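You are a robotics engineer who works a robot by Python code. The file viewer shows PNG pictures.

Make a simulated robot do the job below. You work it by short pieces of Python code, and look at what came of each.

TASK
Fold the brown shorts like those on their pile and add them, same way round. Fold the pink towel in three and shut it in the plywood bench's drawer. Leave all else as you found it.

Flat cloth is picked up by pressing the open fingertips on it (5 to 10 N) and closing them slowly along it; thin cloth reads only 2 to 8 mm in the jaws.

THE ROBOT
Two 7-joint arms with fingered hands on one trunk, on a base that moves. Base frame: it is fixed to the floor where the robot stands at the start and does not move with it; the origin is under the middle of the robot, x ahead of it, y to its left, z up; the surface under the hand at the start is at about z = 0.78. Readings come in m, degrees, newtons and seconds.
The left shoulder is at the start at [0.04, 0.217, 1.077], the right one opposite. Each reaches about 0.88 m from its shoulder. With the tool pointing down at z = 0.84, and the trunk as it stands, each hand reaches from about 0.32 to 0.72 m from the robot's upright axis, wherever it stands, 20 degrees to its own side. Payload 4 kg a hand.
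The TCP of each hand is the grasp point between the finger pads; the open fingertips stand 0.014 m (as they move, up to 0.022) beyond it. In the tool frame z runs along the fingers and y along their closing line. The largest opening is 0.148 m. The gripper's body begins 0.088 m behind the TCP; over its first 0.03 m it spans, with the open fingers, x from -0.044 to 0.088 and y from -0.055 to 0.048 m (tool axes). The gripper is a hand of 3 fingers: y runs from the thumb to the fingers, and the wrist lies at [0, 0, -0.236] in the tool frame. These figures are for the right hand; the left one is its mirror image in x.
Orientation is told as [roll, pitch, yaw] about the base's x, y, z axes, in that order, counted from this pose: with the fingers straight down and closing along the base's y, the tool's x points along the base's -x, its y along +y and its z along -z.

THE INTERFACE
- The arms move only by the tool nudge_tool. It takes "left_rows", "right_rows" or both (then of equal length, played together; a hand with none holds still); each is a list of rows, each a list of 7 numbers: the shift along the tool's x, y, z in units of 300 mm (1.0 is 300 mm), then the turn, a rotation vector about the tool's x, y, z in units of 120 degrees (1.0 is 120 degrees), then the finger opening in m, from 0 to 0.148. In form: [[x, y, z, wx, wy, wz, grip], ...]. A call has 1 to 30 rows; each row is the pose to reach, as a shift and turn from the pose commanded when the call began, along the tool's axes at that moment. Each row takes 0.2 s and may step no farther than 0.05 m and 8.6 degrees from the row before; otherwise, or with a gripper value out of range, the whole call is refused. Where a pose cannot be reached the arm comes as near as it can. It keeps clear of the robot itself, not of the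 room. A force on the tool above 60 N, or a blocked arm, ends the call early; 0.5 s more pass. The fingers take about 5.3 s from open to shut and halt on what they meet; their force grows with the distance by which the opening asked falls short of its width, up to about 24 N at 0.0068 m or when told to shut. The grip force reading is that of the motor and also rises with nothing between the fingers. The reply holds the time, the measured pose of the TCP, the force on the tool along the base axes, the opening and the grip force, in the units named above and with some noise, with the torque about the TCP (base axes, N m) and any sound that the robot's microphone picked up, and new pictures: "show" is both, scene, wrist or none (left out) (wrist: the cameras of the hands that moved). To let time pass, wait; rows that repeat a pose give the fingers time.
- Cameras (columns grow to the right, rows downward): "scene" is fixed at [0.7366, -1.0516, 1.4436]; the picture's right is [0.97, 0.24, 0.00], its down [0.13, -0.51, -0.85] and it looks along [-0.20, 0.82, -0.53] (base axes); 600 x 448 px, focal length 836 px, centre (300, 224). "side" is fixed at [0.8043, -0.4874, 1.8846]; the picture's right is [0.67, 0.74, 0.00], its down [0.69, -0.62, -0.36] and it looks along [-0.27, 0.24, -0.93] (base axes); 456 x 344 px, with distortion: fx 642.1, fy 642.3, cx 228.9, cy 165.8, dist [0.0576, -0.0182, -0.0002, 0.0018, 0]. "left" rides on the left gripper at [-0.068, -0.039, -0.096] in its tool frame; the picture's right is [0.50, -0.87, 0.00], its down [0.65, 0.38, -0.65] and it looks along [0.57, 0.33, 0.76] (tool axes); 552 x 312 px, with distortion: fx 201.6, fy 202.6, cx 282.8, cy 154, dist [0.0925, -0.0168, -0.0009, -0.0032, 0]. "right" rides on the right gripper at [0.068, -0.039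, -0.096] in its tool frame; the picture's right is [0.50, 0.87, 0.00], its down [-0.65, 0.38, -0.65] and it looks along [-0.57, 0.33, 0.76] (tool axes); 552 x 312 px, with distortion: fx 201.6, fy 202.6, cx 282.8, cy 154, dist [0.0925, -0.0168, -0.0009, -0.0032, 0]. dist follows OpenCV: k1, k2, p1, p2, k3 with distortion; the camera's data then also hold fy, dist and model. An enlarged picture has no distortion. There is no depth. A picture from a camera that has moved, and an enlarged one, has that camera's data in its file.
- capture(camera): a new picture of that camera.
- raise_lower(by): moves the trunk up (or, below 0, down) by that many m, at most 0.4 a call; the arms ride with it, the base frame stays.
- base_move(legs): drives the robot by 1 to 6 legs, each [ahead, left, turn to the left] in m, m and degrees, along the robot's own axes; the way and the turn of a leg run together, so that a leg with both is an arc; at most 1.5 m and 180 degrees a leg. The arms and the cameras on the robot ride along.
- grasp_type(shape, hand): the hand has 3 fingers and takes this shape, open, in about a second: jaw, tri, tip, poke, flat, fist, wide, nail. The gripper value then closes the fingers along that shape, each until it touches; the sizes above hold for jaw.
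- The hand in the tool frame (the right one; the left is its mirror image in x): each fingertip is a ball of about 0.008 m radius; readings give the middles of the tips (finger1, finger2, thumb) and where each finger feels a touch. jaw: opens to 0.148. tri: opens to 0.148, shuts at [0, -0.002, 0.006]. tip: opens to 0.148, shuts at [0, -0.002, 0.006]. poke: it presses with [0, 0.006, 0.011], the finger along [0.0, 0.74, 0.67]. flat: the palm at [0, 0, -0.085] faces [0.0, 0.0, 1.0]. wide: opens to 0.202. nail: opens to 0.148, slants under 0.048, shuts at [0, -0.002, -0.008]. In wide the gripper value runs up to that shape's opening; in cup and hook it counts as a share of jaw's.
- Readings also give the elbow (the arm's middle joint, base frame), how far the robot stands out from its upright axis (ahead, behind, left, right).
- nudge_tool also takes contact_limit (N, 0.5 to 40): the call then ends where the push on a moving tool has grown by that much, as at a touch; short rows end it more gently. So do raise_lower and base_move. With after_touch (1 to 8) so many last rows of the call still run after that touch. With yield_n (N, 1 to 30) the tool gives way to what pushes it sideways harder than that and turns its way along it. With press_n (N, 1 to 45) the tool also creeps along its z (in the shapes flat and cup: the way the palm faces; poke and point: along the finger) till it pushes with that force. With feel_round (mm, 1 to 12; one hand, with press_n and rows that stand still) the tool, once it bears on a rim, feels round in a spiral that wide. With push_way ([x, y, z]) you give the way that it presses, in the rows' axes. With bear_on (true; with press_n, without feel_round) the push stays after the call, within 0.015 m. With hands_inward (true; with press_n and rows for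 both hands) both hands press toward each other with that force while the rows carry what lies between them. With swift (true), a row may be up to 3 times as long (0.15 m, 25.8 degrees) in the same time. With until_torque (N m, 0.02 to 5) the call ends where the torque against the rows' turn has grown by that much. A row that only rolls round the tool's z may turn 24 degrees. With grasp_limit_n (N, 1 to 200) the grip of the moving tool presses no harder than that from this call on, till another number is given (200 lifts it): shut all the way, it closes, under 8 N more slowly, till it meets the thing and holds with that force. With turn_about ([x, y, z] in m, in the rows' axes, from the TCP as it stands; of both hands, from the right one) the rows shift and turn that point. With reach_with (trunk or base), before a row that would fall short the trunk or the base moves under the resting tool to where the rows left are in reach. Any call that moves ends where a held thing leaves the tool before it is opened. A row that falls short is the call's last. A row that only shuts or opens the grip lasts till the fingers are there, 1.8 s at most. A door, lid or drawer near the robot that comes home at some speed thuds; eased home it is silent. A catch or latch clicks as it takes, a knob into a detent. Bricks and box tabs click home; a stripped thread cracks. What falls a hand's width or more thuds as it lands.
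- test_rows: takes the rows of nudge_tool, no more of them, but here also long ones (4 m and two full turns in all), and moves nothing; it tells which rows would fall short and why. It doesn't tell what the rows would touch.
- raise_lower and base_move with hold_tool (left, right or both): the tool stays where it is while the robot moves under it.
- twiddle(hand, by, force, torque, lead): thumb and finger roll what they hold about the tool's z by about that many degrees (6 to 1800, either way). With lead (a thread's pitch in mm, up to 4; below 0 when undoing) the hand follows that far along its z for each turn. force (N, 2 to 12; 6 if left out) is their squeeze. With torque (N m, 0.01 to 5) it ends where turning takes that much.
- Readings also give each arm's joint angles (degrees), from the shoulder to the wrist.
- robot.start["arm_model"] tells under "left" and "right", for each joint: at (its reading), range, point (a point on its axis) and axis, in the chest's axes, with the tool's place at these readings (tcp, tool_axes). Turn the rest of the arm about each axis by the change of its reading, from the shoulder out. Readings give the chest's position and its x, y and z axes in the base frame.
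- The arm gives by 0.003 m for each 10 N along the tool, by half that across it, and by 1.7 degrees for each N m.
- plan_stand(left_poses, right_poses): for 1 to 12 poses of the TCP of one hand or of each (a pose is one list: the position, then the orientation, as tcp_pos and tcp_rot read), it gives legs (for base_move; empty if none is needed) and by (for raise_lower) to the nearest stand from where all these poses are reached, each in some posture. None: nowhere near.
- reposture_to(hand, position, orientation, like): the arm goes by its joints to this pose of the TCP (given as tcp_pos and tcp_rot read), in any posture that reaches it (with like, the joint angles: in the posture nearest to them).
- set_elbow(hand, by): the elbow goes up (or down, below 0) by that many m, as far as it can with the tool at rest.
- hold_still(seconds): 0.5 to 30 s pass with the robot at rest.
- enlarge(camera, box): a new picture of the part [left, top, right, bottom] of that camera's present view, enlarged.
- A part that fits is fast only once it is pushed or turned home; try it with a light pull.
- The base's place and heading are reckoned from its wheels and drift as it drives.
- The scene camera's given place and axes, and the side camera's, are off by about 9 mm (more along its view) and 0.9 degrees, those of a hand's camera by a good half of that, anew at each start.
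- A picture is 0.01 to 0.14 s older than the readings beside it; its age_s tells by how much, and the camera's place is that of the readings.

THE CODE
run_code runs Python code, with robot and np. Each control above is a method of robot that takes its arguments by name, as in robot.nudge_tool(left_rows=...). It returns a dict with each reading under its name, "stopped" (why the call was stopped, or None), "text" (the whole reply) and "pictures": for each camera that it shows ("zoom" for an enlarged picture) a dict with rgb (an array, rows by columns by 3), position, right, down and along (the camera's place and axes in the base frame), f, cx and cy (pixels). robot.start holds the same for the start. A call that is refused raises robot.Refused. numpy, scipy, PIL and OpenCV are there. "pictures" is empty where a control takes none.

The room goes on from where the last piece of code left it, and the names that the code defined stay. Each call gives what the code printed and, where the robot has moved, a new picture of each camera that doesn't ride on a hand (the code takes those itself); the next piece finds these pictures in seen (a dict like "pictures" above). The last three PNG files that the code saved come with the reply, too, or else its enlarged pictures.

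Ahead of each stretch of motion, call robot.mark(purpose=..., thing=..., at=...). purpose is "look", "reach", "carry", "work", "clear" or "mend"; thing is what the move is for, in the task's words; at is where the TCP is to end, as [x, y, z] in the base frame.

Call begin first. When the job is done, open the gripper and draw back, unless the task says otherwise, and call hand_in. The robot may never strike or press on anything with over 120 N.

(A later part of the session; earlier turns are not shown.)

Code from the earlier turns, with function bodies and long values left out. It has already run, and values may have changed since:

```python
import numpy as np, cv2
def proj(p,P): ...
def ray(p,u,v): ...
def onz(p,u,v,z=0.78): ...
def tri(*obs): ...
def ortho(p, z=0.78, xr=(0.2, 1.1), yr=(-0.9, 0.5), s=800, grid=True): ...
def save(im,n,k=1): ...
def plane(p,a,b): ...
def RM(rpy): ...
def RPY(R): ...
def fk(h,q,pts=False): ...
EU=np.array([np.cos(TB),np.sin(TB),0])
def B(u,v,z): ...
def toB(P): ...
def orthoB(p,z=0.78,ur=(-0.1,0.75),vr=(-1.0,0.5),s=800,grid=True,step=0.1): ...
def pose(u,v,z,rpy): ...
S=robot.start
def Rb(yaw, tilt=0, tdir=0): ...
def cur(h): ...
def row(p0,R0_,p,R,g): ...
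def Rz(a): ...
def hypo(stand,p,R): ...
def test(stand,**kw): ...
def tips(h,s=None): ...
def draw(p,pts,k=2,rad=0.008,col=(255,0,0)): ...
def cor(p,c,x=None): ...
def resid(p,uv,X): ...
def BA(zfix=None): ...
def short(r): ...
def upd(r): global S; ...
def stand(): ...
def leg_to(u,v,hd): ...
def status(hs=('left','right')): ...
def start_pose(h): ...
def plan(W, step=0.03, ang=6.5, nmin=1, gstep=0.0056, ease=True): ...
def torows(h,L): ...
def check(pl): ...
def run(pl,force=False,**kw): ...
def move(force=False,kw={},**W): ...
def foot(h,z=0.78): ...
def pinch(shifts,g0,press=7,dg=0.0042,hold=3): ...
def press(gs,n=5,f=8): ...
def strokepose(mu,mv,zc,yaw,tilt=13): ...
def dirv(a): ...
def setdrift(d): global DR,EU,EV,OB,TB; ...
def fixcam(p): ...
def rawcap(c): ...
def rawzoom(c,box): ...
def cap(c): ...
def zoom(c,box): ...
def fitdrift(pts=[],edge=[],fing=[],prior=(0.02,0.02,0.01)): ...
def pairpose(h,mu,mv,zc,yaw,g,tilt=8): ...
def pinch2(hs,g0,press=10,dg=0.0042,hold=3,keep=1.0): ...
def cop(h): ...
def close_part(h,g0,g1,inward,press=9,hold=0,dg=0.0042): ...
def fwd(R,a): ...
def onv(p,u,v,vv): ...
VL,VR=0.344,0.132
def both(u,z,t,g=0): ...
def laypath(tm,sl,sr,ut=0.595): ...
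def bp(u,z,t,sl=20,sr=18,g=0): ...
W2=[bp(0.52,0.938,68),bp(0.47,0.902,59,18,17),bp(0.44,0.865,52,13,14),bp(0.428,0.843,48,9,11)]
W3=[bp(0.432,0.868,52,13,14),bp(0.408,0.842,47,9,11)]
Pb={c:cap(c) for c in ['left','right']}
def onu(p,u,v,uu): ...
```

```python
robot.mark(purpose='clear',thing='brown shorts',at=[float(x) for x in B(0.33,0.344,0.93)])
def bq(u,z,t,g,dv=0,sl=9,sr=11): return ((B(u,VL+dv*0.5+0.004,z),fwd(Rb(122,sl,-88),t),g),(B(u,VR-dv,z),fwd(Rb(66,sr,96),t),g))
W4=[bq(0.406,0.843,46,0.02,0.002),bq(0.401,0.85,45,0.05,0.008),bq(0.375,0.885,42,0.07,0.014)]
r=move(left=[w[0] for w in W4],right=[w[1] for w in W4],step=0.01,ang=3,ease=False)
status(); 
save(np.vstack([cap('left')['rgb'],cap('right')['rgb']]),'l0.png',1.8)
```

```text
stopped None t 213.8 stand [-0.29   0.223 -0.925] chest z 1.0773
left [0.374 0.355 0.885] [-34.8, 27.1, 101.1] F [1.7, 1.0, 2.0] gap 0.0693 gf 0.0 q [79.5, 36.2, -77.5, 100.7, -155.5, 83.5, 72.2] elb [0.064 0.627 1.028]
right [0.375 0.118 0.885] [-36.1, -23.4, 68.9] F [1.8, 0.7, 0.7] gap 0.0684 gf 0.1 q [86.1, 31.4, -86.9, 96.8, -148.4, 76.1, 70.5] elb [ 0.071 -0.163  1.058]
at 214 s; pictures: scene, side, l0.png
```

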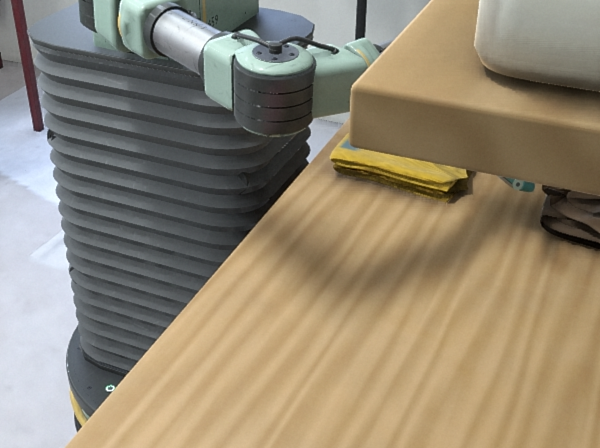

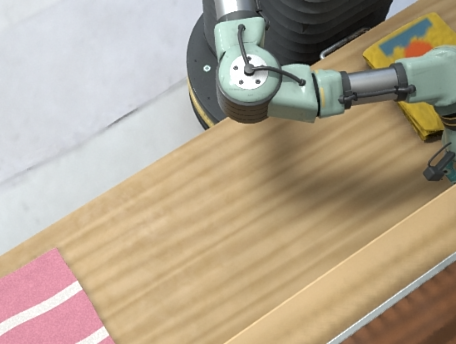

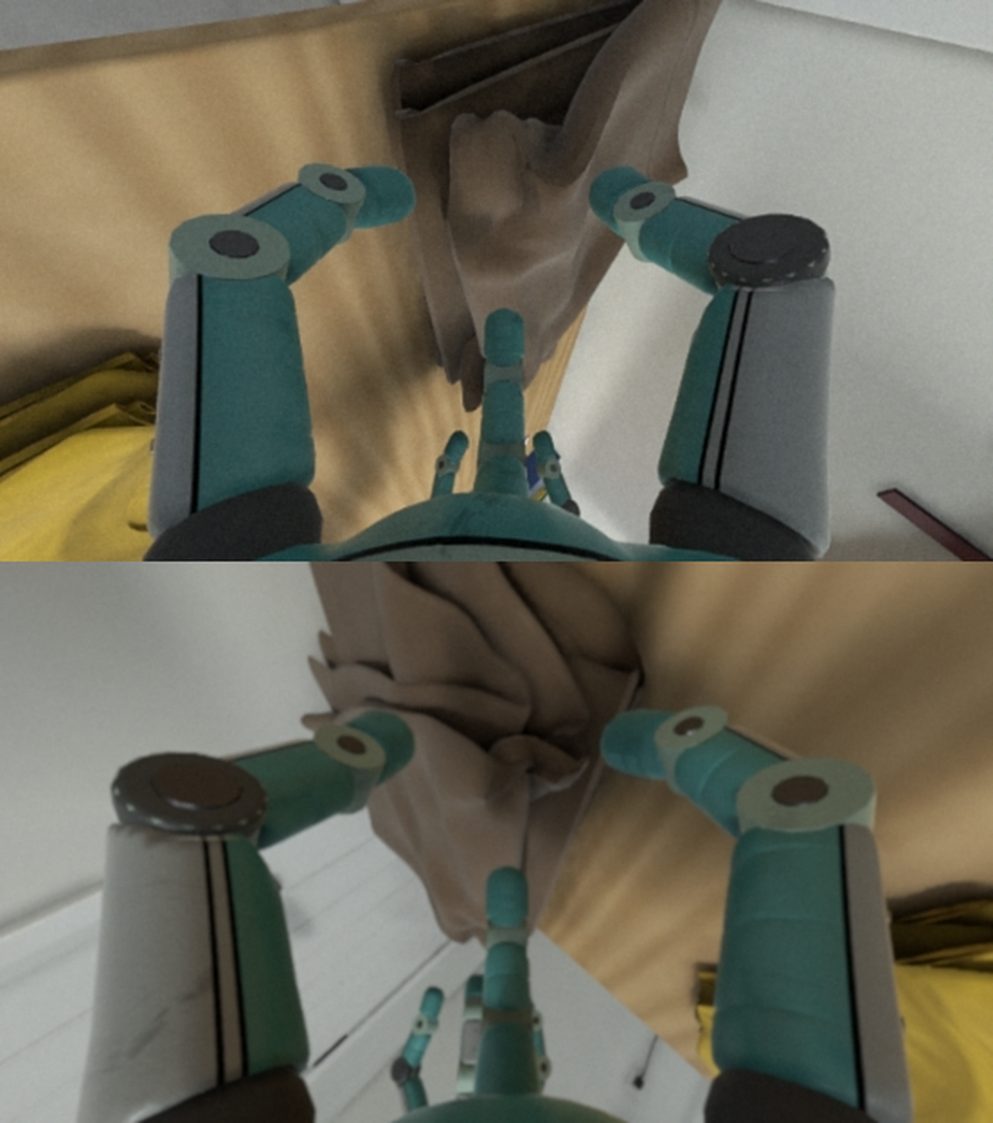

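```python
r=move(left=[(B(0.37,0.39,0.97),Rb(150,32,-50),0.125)],right=[(B(0.39,0.10,0.965),Rb(25,30,50),0.125)],step=0.02,ang=5)
status()
Pc={c:cap(c) for c in ['left','right']}
Zl=zoom('left',[150,0,420,200]); Zr=zoom('right',[150,0,420,200])
save(Zl['rgb'],'l.png',2); save(Zr['rgb'],'r.png',2)
kw=dict(z=0.818,ur=(0.3,0.72),vr=(0.0,0.42),s=1500,step=0.05)
save(np.hstack([orthoB(Pc[c],**kw) for c in ['left','right']]),'z3.png')
```

```text
stopped None t 217.0 stand [-0.29   0.223 -0.925] chest z 1.0773
left [0.369 0.39  0.971] [11.8, 30.0, 144.2] F [-0.4, 0.9, 2.1] gap 0.1241 gf 0.0 q [85.8, 36.2, -62.9, 78.3, -123.9, 97.8, 70.9] elb [0.067 0.628 1.069]
right [0.39  0.101 0.965] [13.7, -27.0, 12.9] F [0.9, 0.5, 0.2] gap 0.1229 gf 0.2 q [90.9, 26.4, -71.8, 67.8, -119.0, 92.7, 77.0] elb [ 0.084 -0.136  1.093]
at 217 s; pictures: scene, side, l.png, r.png, z3.png
```

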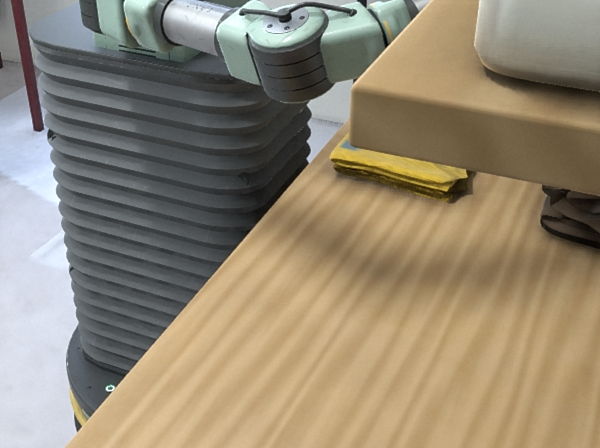

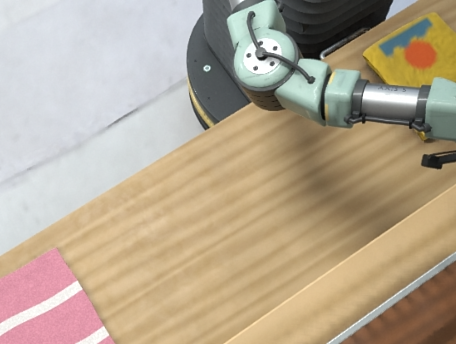

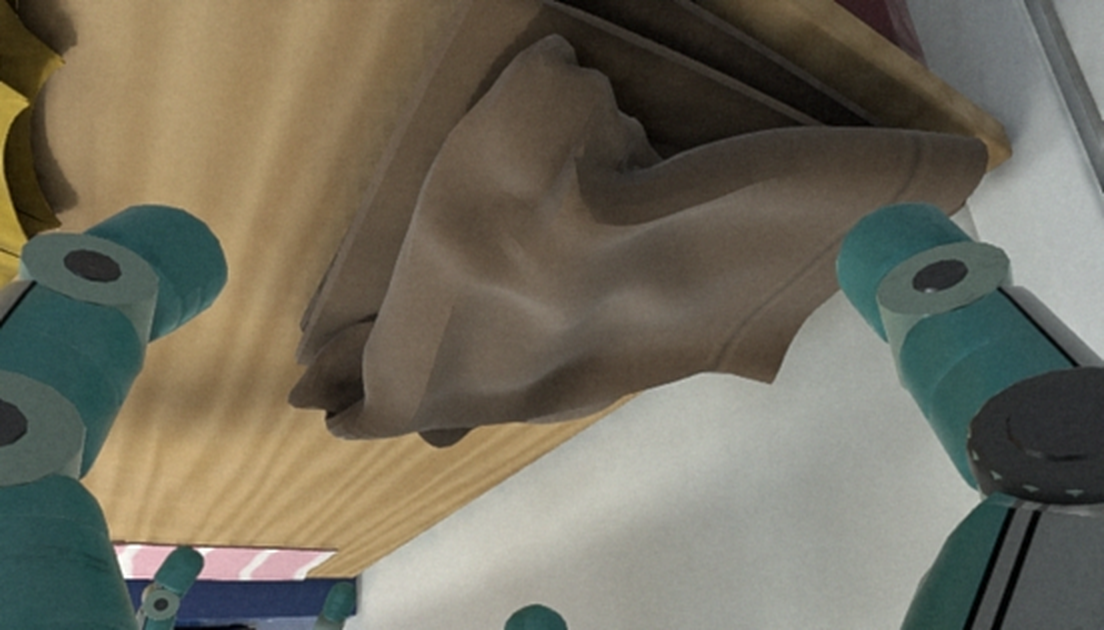

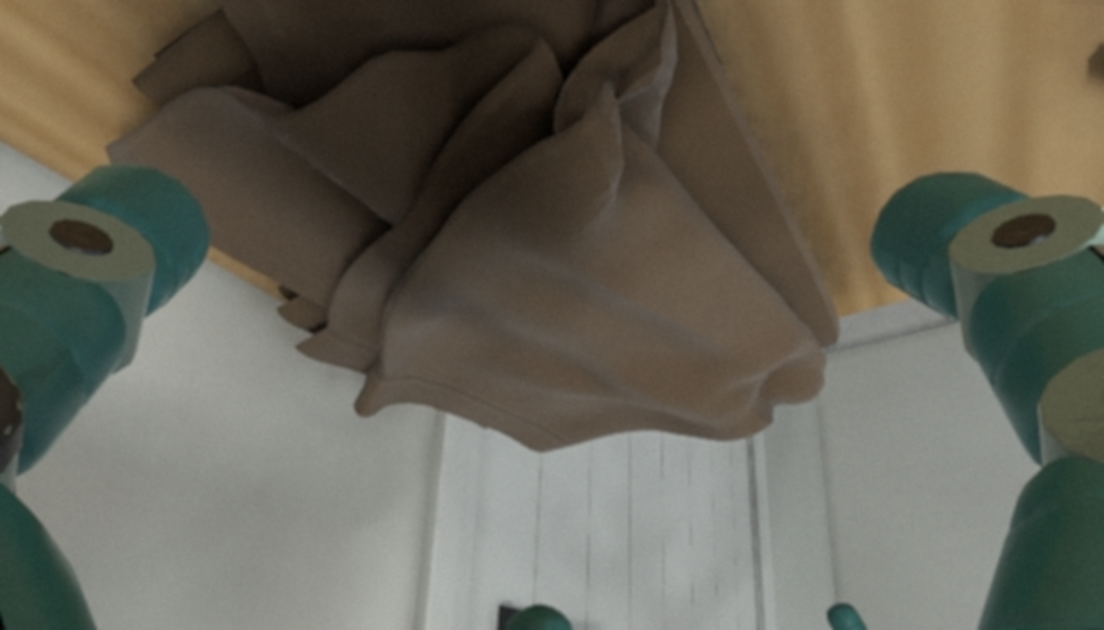

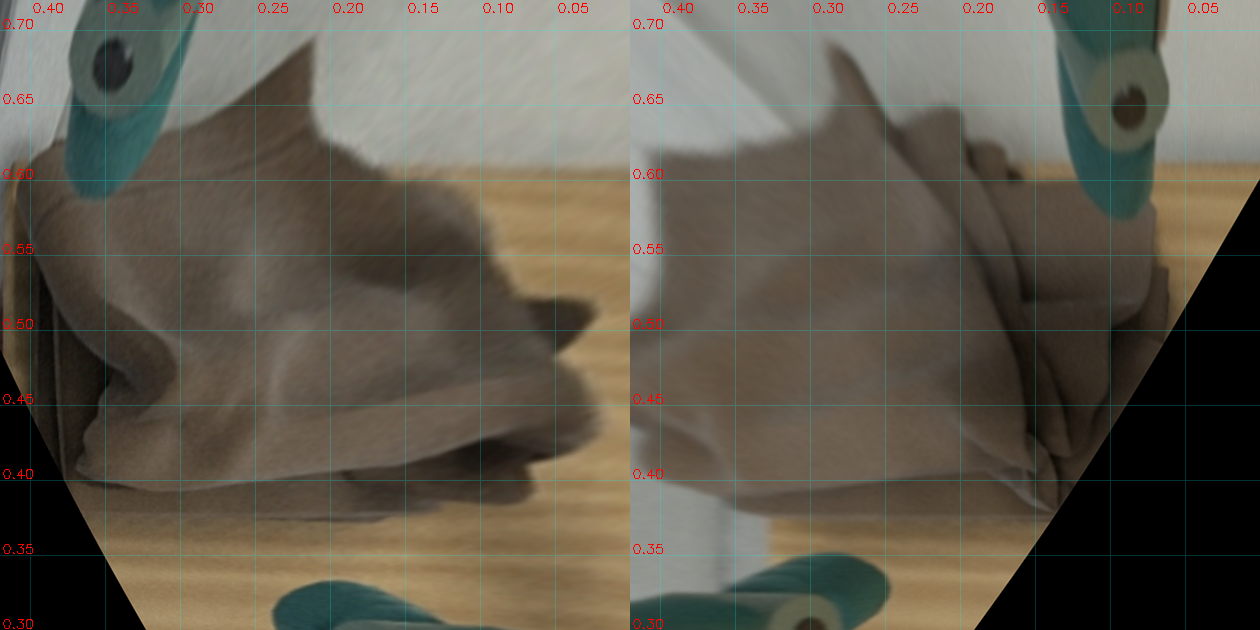

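```python
for n,a,b in [('nearL',(555,35),(824,385)),('topNearR',(330,425),(610,85)),('nearR2',(290,402),(665,5)),('waistR',(773,382),(358,412)),('waistL',(985,160),(540,450)),('kinkL',(580,165),(740,438)),('tab',(440,445),(540,40))]:
    X,e=tri((Zl,a[0]/2,a[1]/2),(Zr,b[0]/2,b[1]/2)); print(n,toB(X),round(e[0],4))
save(zoom('scene',[520,160,600,260])['rgb'],'s.png',1.6)
save(zoom('right',[170,0,340,110])['rgb'],'r.png',2); save(zoom('left',[240,0,410,110])['rgb'],'l.png',2)
```

```text
nearL [0.397 0.378 0.831] 0.0036
topNearR [0.395 0.126 0.854] 0.0043
nearR2 [0.375 0.122 0.842] 0.0023
waistR [0.644 0.249 0.843] 0.0014
waistL [0.611 0.402 0.817] 0.0028
kinkL [0.429 0.355 0.857] 0.0089
tab [0.439 0.124 0.846] 0.0328
at 217 s; pictures: s.png, r.png, l.png
```

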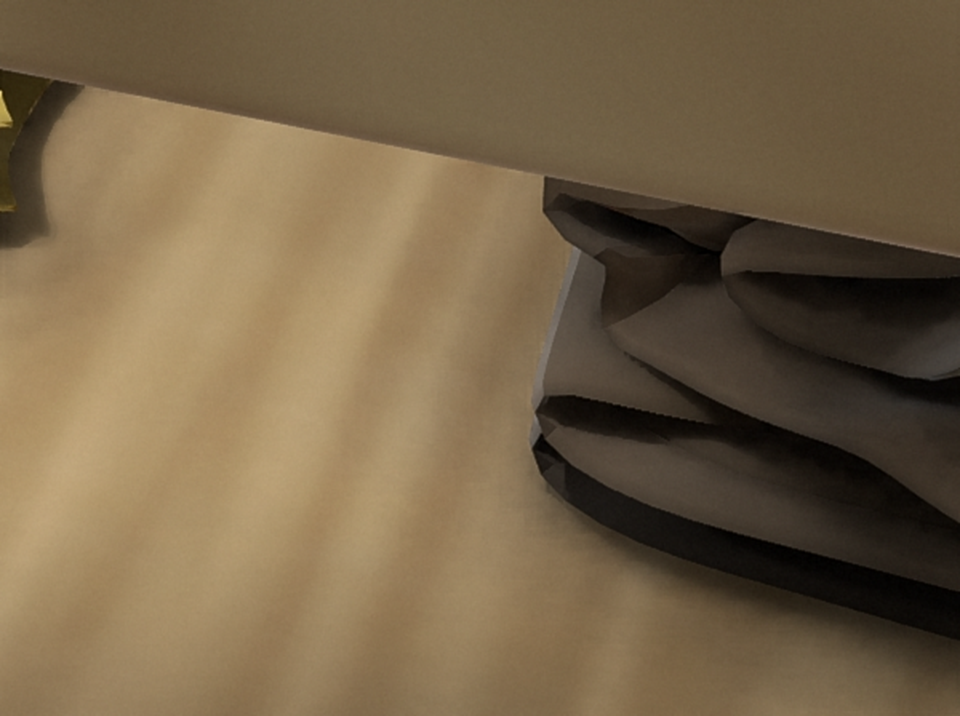

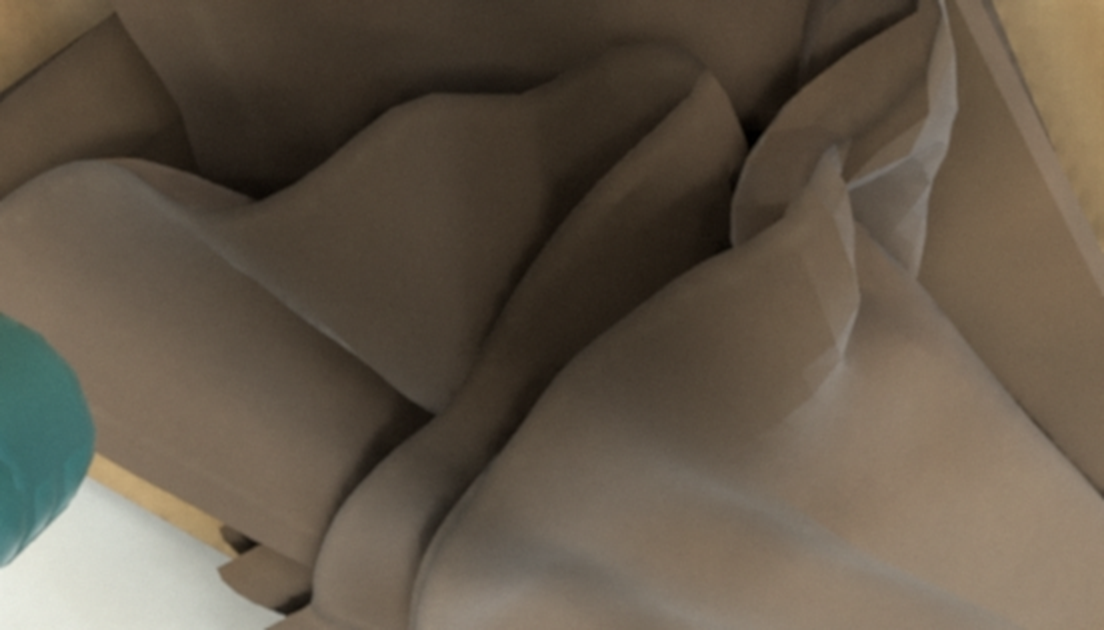

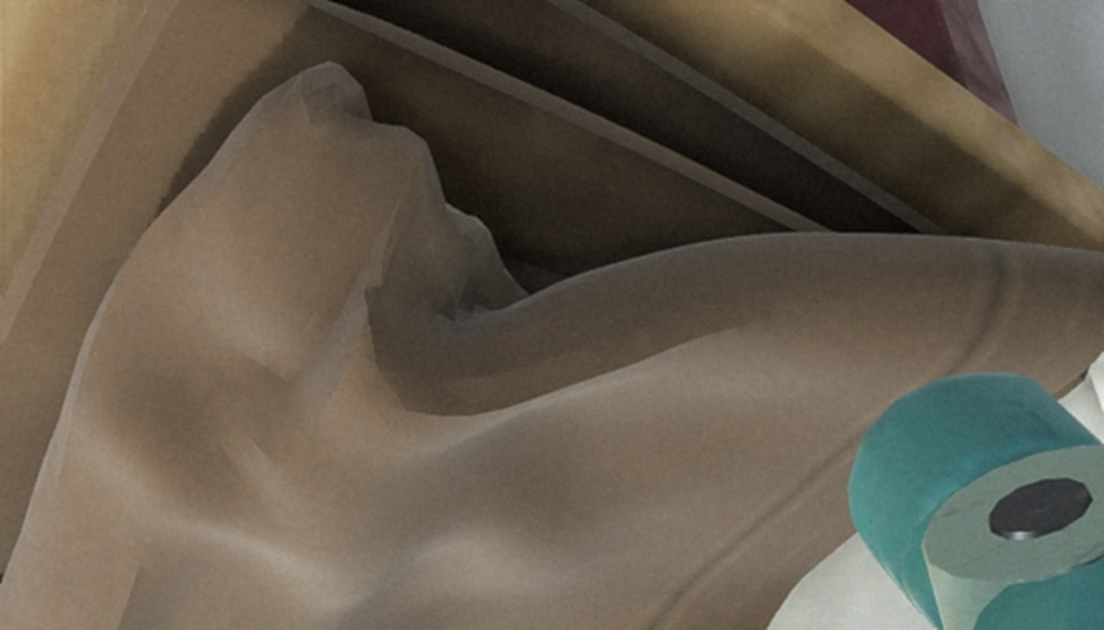

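```python
def sledge(mu,mv,zc,yaw,tilt,g):
    r=g/2+0.008; R=Rb(yaw,tilt,yaw-90); return (B(mu,mv,zc)-R@np.array([0,0.5*r,0.006]),R,g)
gl=0.055
robot.mark(purpose='work',thing='brown shorts',at=[float(x) for x in B(0.42,0.325,0.84)])
WL=[sledge(0.415,0.326,0.885,80,35,0.07),sledge(0.415,0.326,0.842,80,35,gl)]
WR=[sledge(0.412,0.172,0.885,100,35,0.07),sledge(0.412,0.172,0.842,100,35,gl)]
SL=[sledge(0.47,0.324,0.83,80,45,gl),sledge(0.53,0.318,0.828,80,55,gl),sledge(0.59,0.308,0.828,80,66,gl)]
SR=[sledge(0.47,0.17,0.83,100,45,gl),sledge(0.53,0.17,0.828,100,55,gl),sledge(0.59,0.17,0.828,100,66,gl)]
print(short(check(plan(dict(left=WL+SL,right=WR+[WR[-1]]*3),step=0.02))))
print(short(check(plan(dict(left=WL+[WL[-1]]*3,right=WR+SR),step=0.02))))
```

```text
every row is in reach
right hand would fall short: row 26, 27 (row 26: the arm is stretched; short by 0.004 m and 1.0 degrees; the last pose is in reach with the trunk moved by -0.1 m; with re
at 217 s; pictures: scene, side
```

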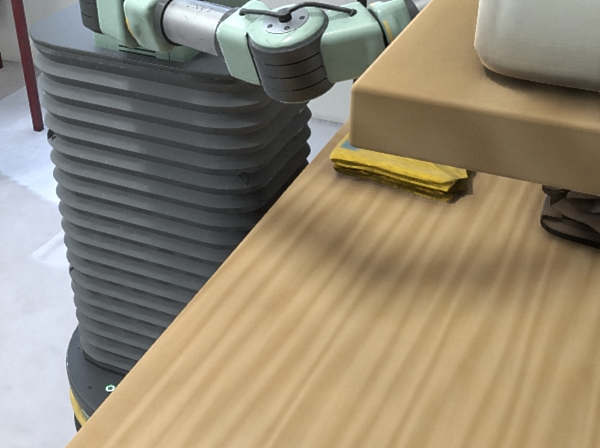

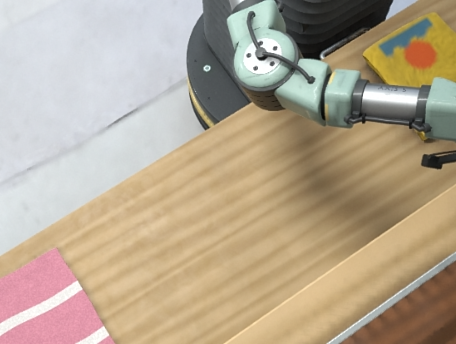

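```python
r=move(left=WL,right=WR,step=0.016,ang=6)
def downway(h): return [float(x) for x in cur(h)[1].T@np.array([0,0,-1.])]
print(downway('left'),downway('right'))
r=upd(robot.nudge_tool(left_rows=[[0,0,0,0,0,0,gl]]*9,right_rows=[[0,0,0,0,0,0,gl]]*9,press_n=8,push_way=downway('left'))); CMD={'left':None,'right':None}
status(); print([toB(t) for t in tips('left')],[toB(t) for t in tips('right')])
Pc={c:cap(c) for c in ['left','right']}
save(Pc['left']['rgb'],'l.png',2); save(Pc['right']['rgb'],'r.png',2); save(zoom('scene',[500,150,600,260])['rgb'],'s.png',1.5)
```

```text
[-0.0052359638314195545, 0.5749973700135553, 0.8181385024311292] [0.00523596383141961, 0.5749973700135553, 0.8181385024311291]
stopped None t 223.9 stand [-0.29   0.223 -0.925] chest z 1.0773
left [0.424 0.323 0.851] [-35.1, 0.4, 71.2] F [0.5, 1.2, 5.8] gap 0.056 gf 0.0 q [84.9, 24.1, -86.7, 77.5, -142.7, 77.2, 28.2] elb [0.1   0.555 1.049]
right [0.422 0.174 0.844] [-35.2, -0.2, 91.2] F [0.5, 0.3, 4.8] gap 0.0547 gf 0.0 q [88.4, 14.8, -94.6, 72.0, -138.5, 72.6, 34.7] elb [ 0.106 -0.064  1.065]
[array([0.419, 0.355, 0.837]), array([0.409, 0.294, 0.837]), array([0.457, 0.319, 0.867])] [array([0.418, 0.143, 0.829]), array([0.407, 0.203, 0.829]), array([0.453, 0.18 , 0.86 ])]
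at 224 s; pictures: scene, side, l.png, r.png, s.png
```

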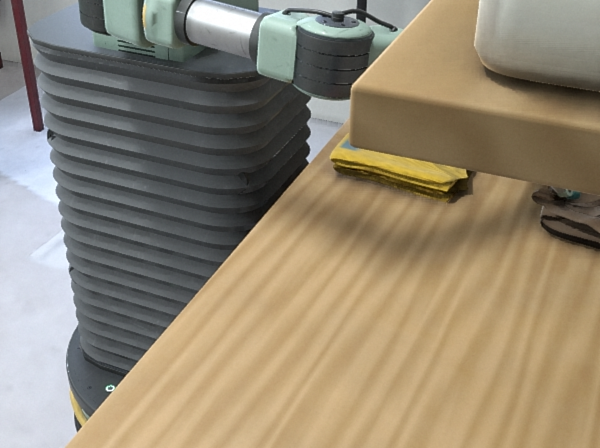

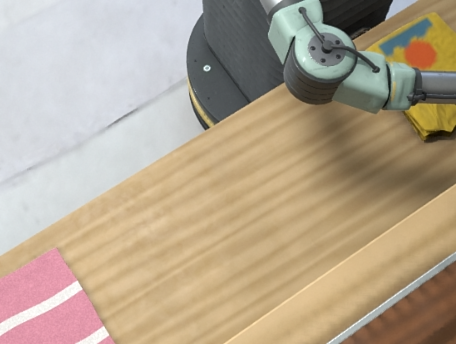

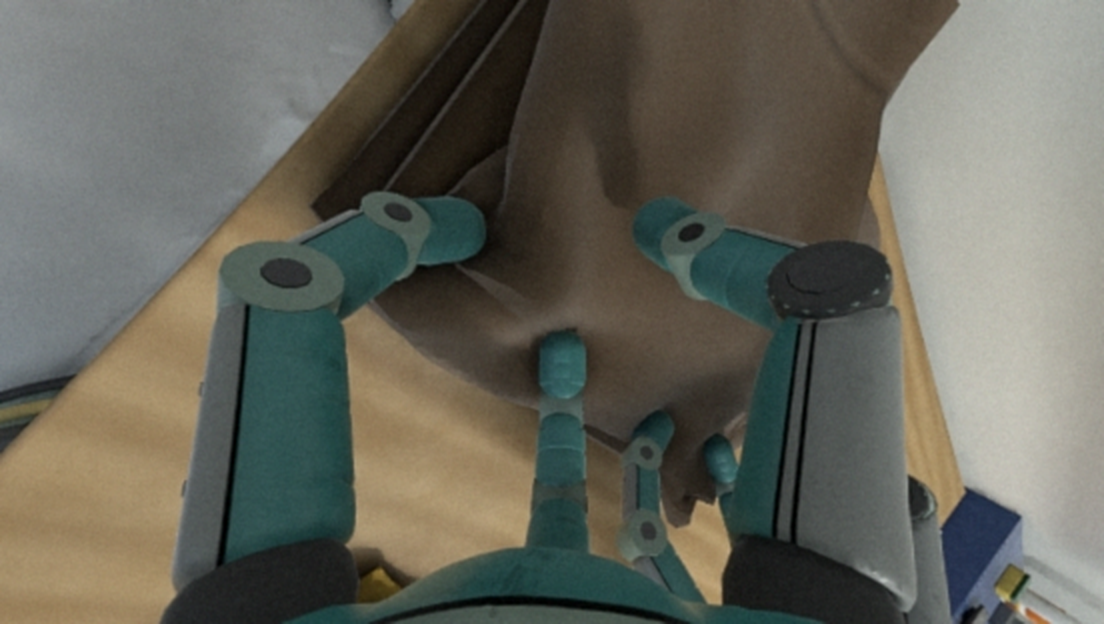

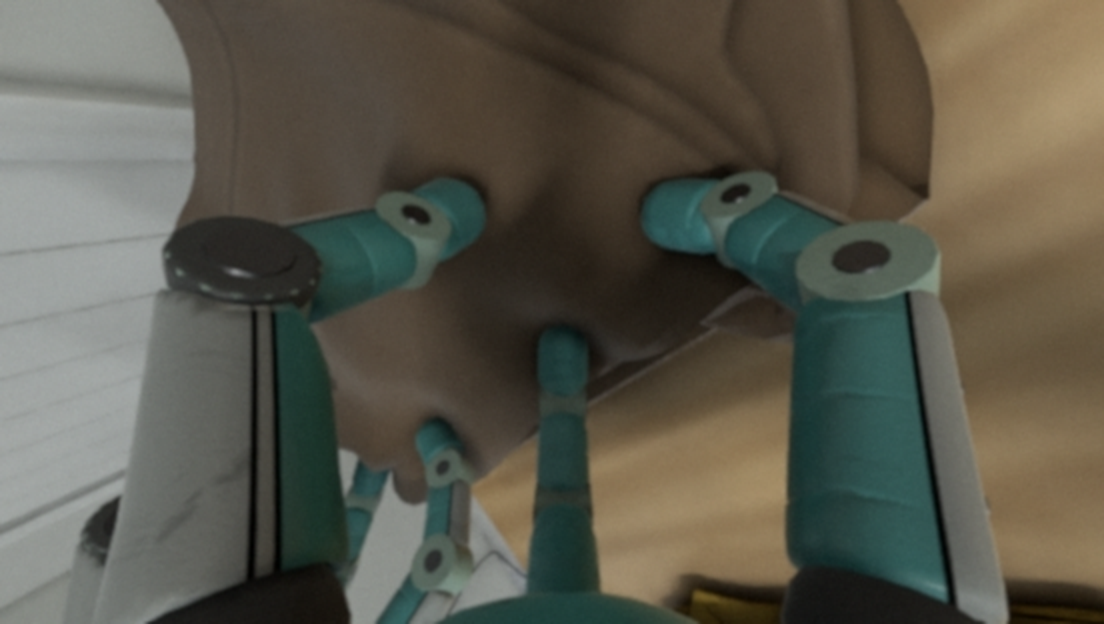

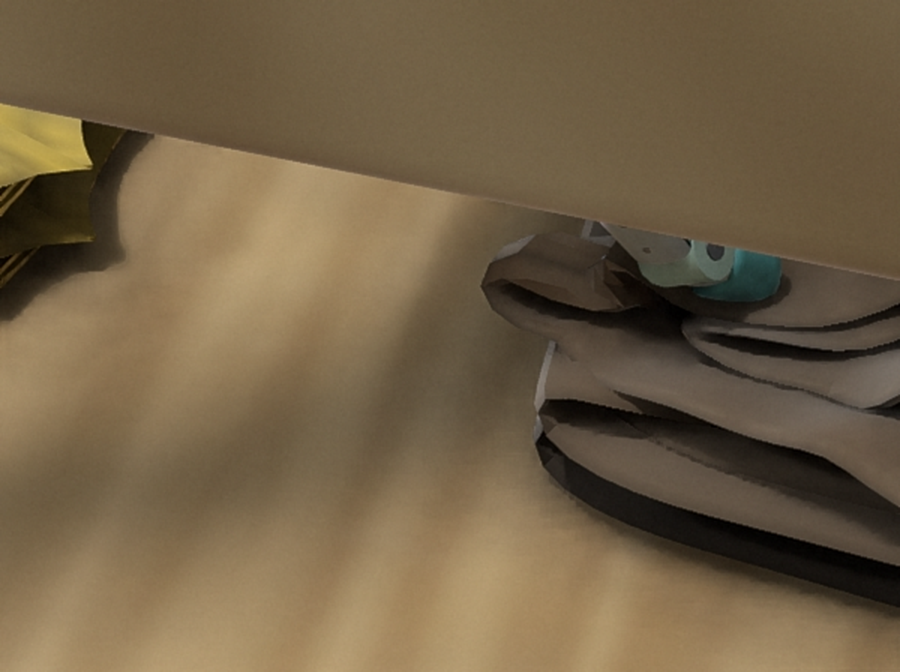

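```python
r=upd(robot.nudge_tool(right_rows=[[0,0,0,0,0,0,gl]]*5,press_n=9,push_way=downway('right'),bear_on=True)); CMD['right']=None
print([toB(t) for t in tips('right')],S['right_contact_force'])
z0=0.837
SL=[sledge(0.47,0.325,z0,80,45,gl),sledge(0.53,0.320,z0-0.004,80,55,gl),sledge(0.585,0.310,z0-0.008,80,65,gl)]
pl=plan(dict(left=SL),step=0.008,ang=2.5,ease=False); print(len(pl['left']))
r=run(pl,press_n=4,push_way=downway('left'))
status(); print([toB(t) for t in tips('left')],[toB(t) for t in tips('right')])
Pc={c:cap(c) for c in ['left','right']}
save(Pc['left']['rgb'],'l.png',2); save(Pc['right']['rgb'],'r.png',2)
```

```text
[array([0.418, 0.143, 0.828]), array([0.406, 0.202, 0.828]), array([0.453, 0.18 , 0.859])] [-0.2, 0.6, 9.0]
21
stopped None t 230.5 stand [-0.29   0.223 -0.925] chest z 1.0773
left [0.58  0.311 0.873] [-65.0, -0.3, 71.1] F [1.5, 0.4, 2.8] gap 0.0555 gf 0.1 q [76.1, 8.8, -74.7, 38.9, -156.3, 33.8, 34.7] elb [0.111 0.461 0.998]
right [0.423 0.175 0.843] [-35.3, 0.2, 91.4] F [1.6, 2.6, 9.6] gap 0.0545 gf 0.1 q [88.3, 14.6, -94.8, 72.1, -138.9, 72.6, 34.9] elb [ 0.106 -0.063  1.065]
[array([0.584, 0.342, 0.853]), array([0.573, 0.281, 0.854]), array([0.601, 0.309, 0.903])] [array([0.417, 0.143, 0.828]), array([0.406, 0.203, 0.829]), array([0.454, 0.181, 0.859])]
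at 231 s; pictures: scene, side, l.png, r.png
```

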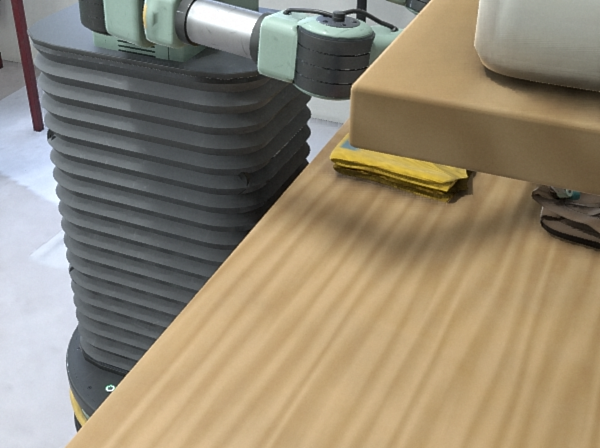

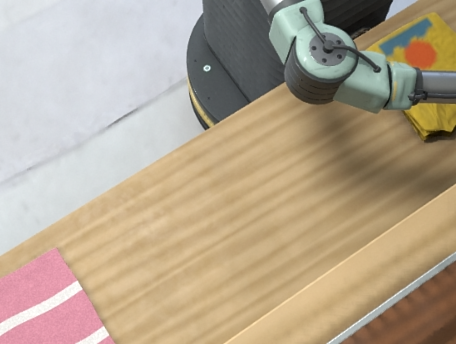

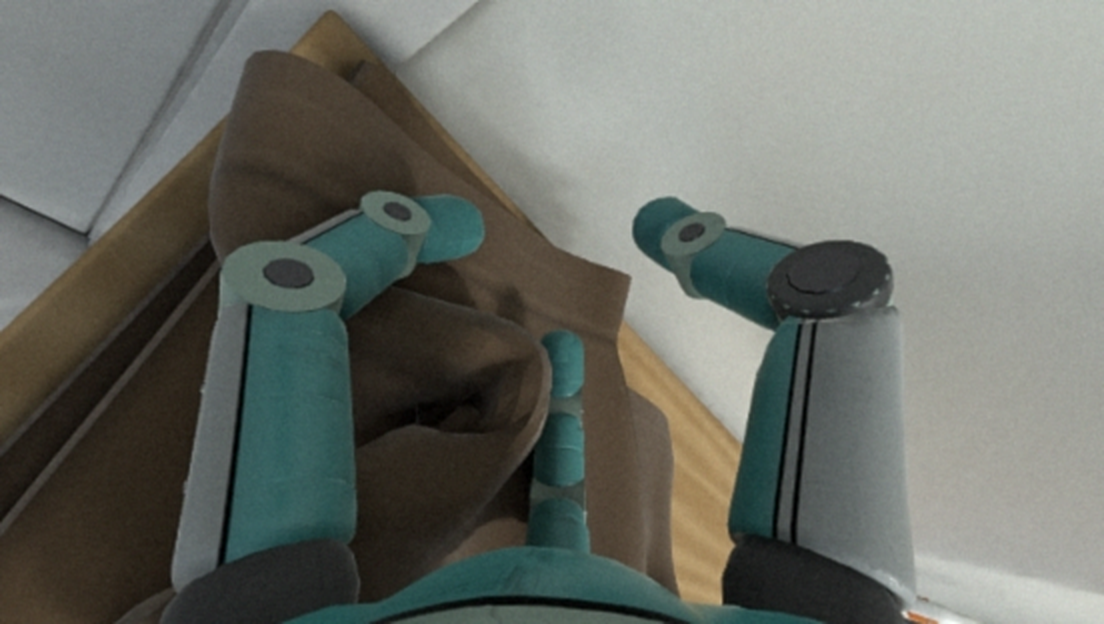

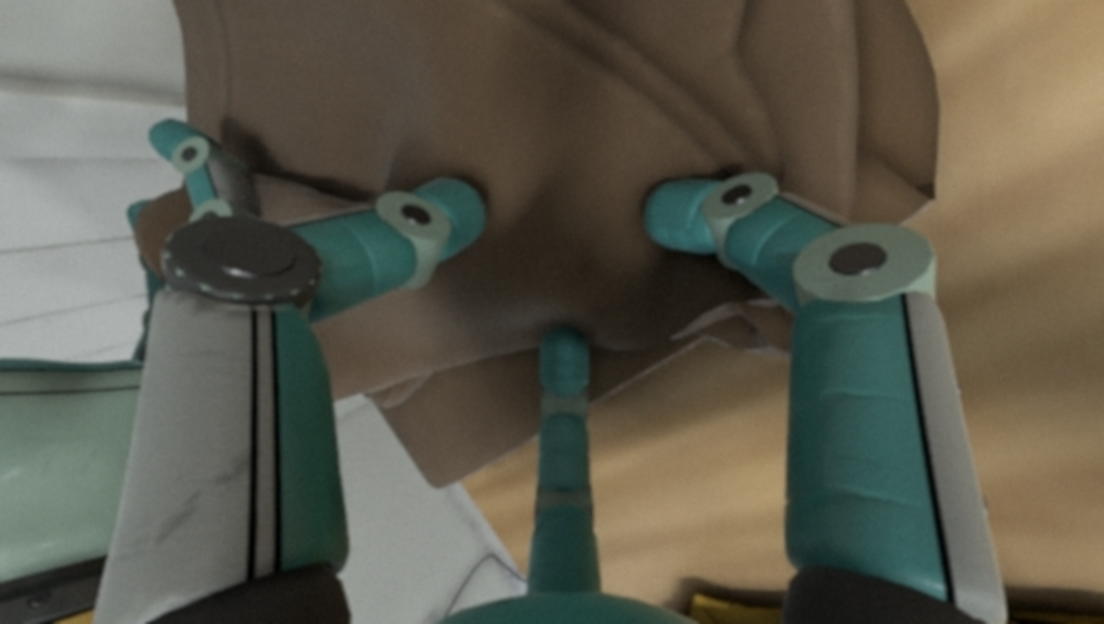

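```python
save(zoom('left',[60,0,380,312])['rgb'],'l0.png',2)
robot.mark(purpose='mend',thing='brown shorts',at=[float(x) for x in B(0.41,0.325,0.85)])
CMD['left']=None
SLb=[sledge(0.53,0.320,0.848,80,55,gl),sledge(0.47,0.326,0.842,80,45,gl),sledge(0.408,0.33,0.838,80,35,gl)]
pl=plan(dict(left=SLb),step=0.008,ang=2.5,ease=False); print(len(pl['left']))
r=run(pl,press_n=4,push_way=downway('left'))
status(); print([toB(t) for t in tips('left')],[toB(t) for t in tips('right')])
Pc={c:cap(c) for c in ['left','right']}
save(Pc['left']['rgb'],'l.png',2); save(Pc['right']['rgb'],'r.png',2)
```

```text
21
stopped None t 235.5 stand [-0.29   0.223 -0.925] chest z 1.0773
left [0.425 0.327 0.875] [-35.1, -0.2, 71.4] F [0.8, 0.3, 1.2] gap 0.0549 gf 0.1 q [87.0, 24.3, -85.9, 77.9, -142.3, 80.2, 26.3] elb [0.1   0.557 1.062]
right [0.423 0.175 0.843] [-35.3, 0.2, 91.3] F [1.6, 1.3, 8.3] gap 0.0553 gf 0.1 q [88.3, 14.6, -94.8, 71.8, -138.8, 72.6, 34.7] elb [ 0.106 -0.063  1.065]
[array([0.419, 0.36 , 0.859]), array([0.409, 0.298, 0.86 ]), array([0.458, 0.323, 0.891])] [array([0.417, 0.143, 0.828]), array([0.407, 0.203, 0.829]), array([0.454, 0.181, 0.859])]
at 236 s; pictures: scene, side, l0.png, l.png, r.png
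```

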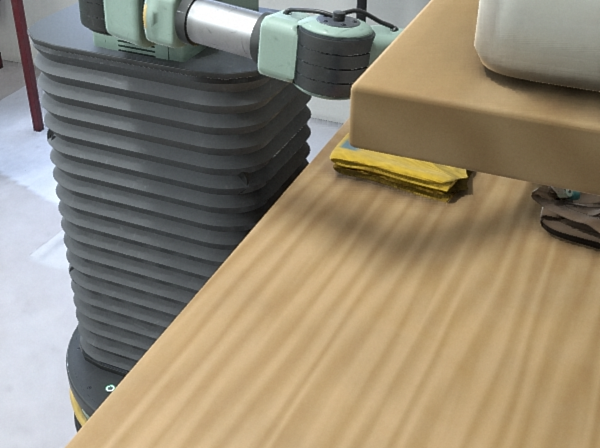

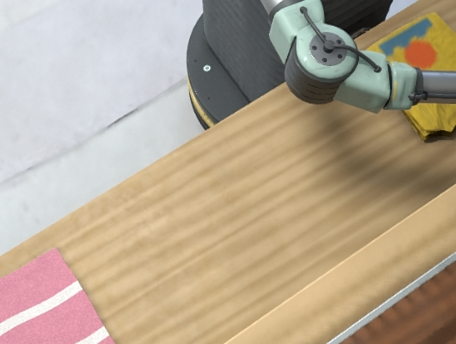

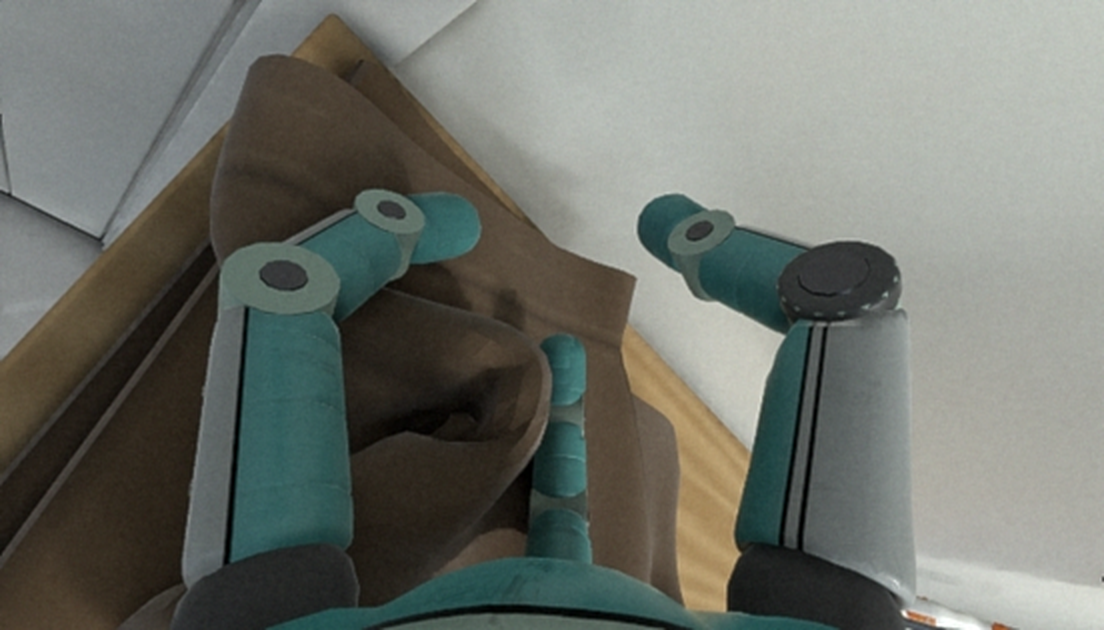

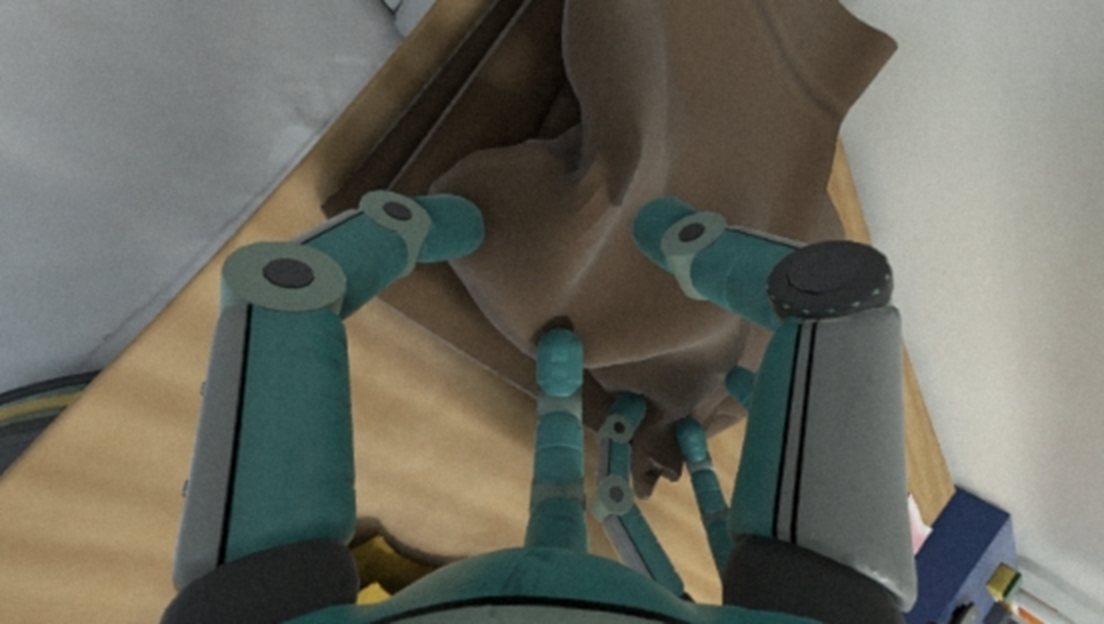

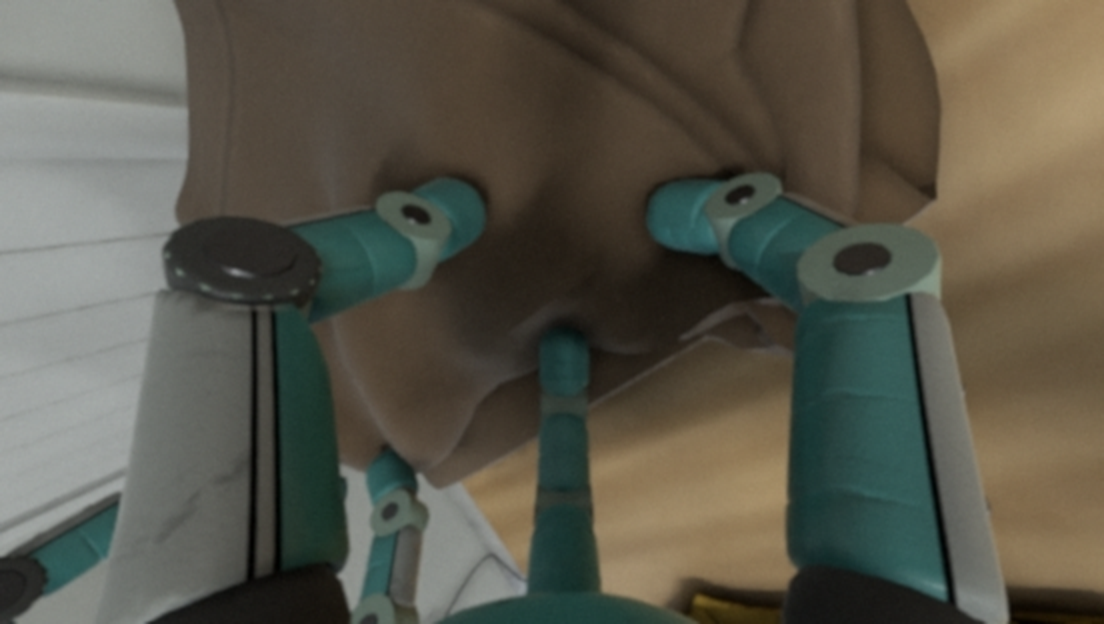

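```python
CMD['left']=None
r=move(left=[sledge(0.414,0.328,0.826,80,35,gl)],step=0.005,ease=False,kw=dict(contact_limit=9))
status(['left']); tl=[toB(t) for t in tips('left')]; print(tl)
zc=(tl[0][2]+tl[1][2])/2
CMD['left']=None
r=move(left=[sledge(0.397,0.33,zc-0.001,80,35,gl)],step=0.004,ease=False)
status(); print([toB(t) for t in tips('left')])
Pc={c:cap(c) for c in ['left','right']}
save(Pc['left']['rgb'],'l.png',2); save(Pc['right']['rgb'],'r.png',2)
```

```text
stopped None t 237.6 stand [-0.29   0.223 -0.925] chest z 1.0773
left [0.424 0.326 0.842] [-34.6, 0.0, 71.0] F [0.2, 1.2, 4.1] gap 0.0549 gf 0.2 q [83.7, 24.0, -86.0, 76.9, -143.3, 77.4, 27.1] elb [0.1   0.555 1.042]
[array([0.419, 0.358, 0.827]), array([0.408, 0.297, 0.828]), array([0.457, 0.321, 0.858])]
stopped None t 239.3 stand [-0.29   0.223 -0.925] chest z 1.0773
left [0.408 0.328 0.84 ] [-35.3, 0.2, 71.5] F [1.3, 0.9, 2.1] gap 0.0559 gf 0.0 q [83.3, 26.3, -86.5, 82.8, -146.1, 78.7, 31.2] elb [0.094 0.569 1.04 ]
right [0.423 0.175 0.843] [-35.2, 0.2, 91.3] F [1.3, 1.4, 8.3] gap 0.0549 gf 0.1 q [88.3, 14.6, -94.8, 71.8, -138.8, 72.6, 34.7] elb [ 0.106 -0.063  1.065]
[array([0.402, 0.36 , 0.825]), array([0.392, 0.298, 0.826]), array([0.441, 0.322, 0.856])]
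at 240 s; pictures: scene, side, l.png, r.png
```

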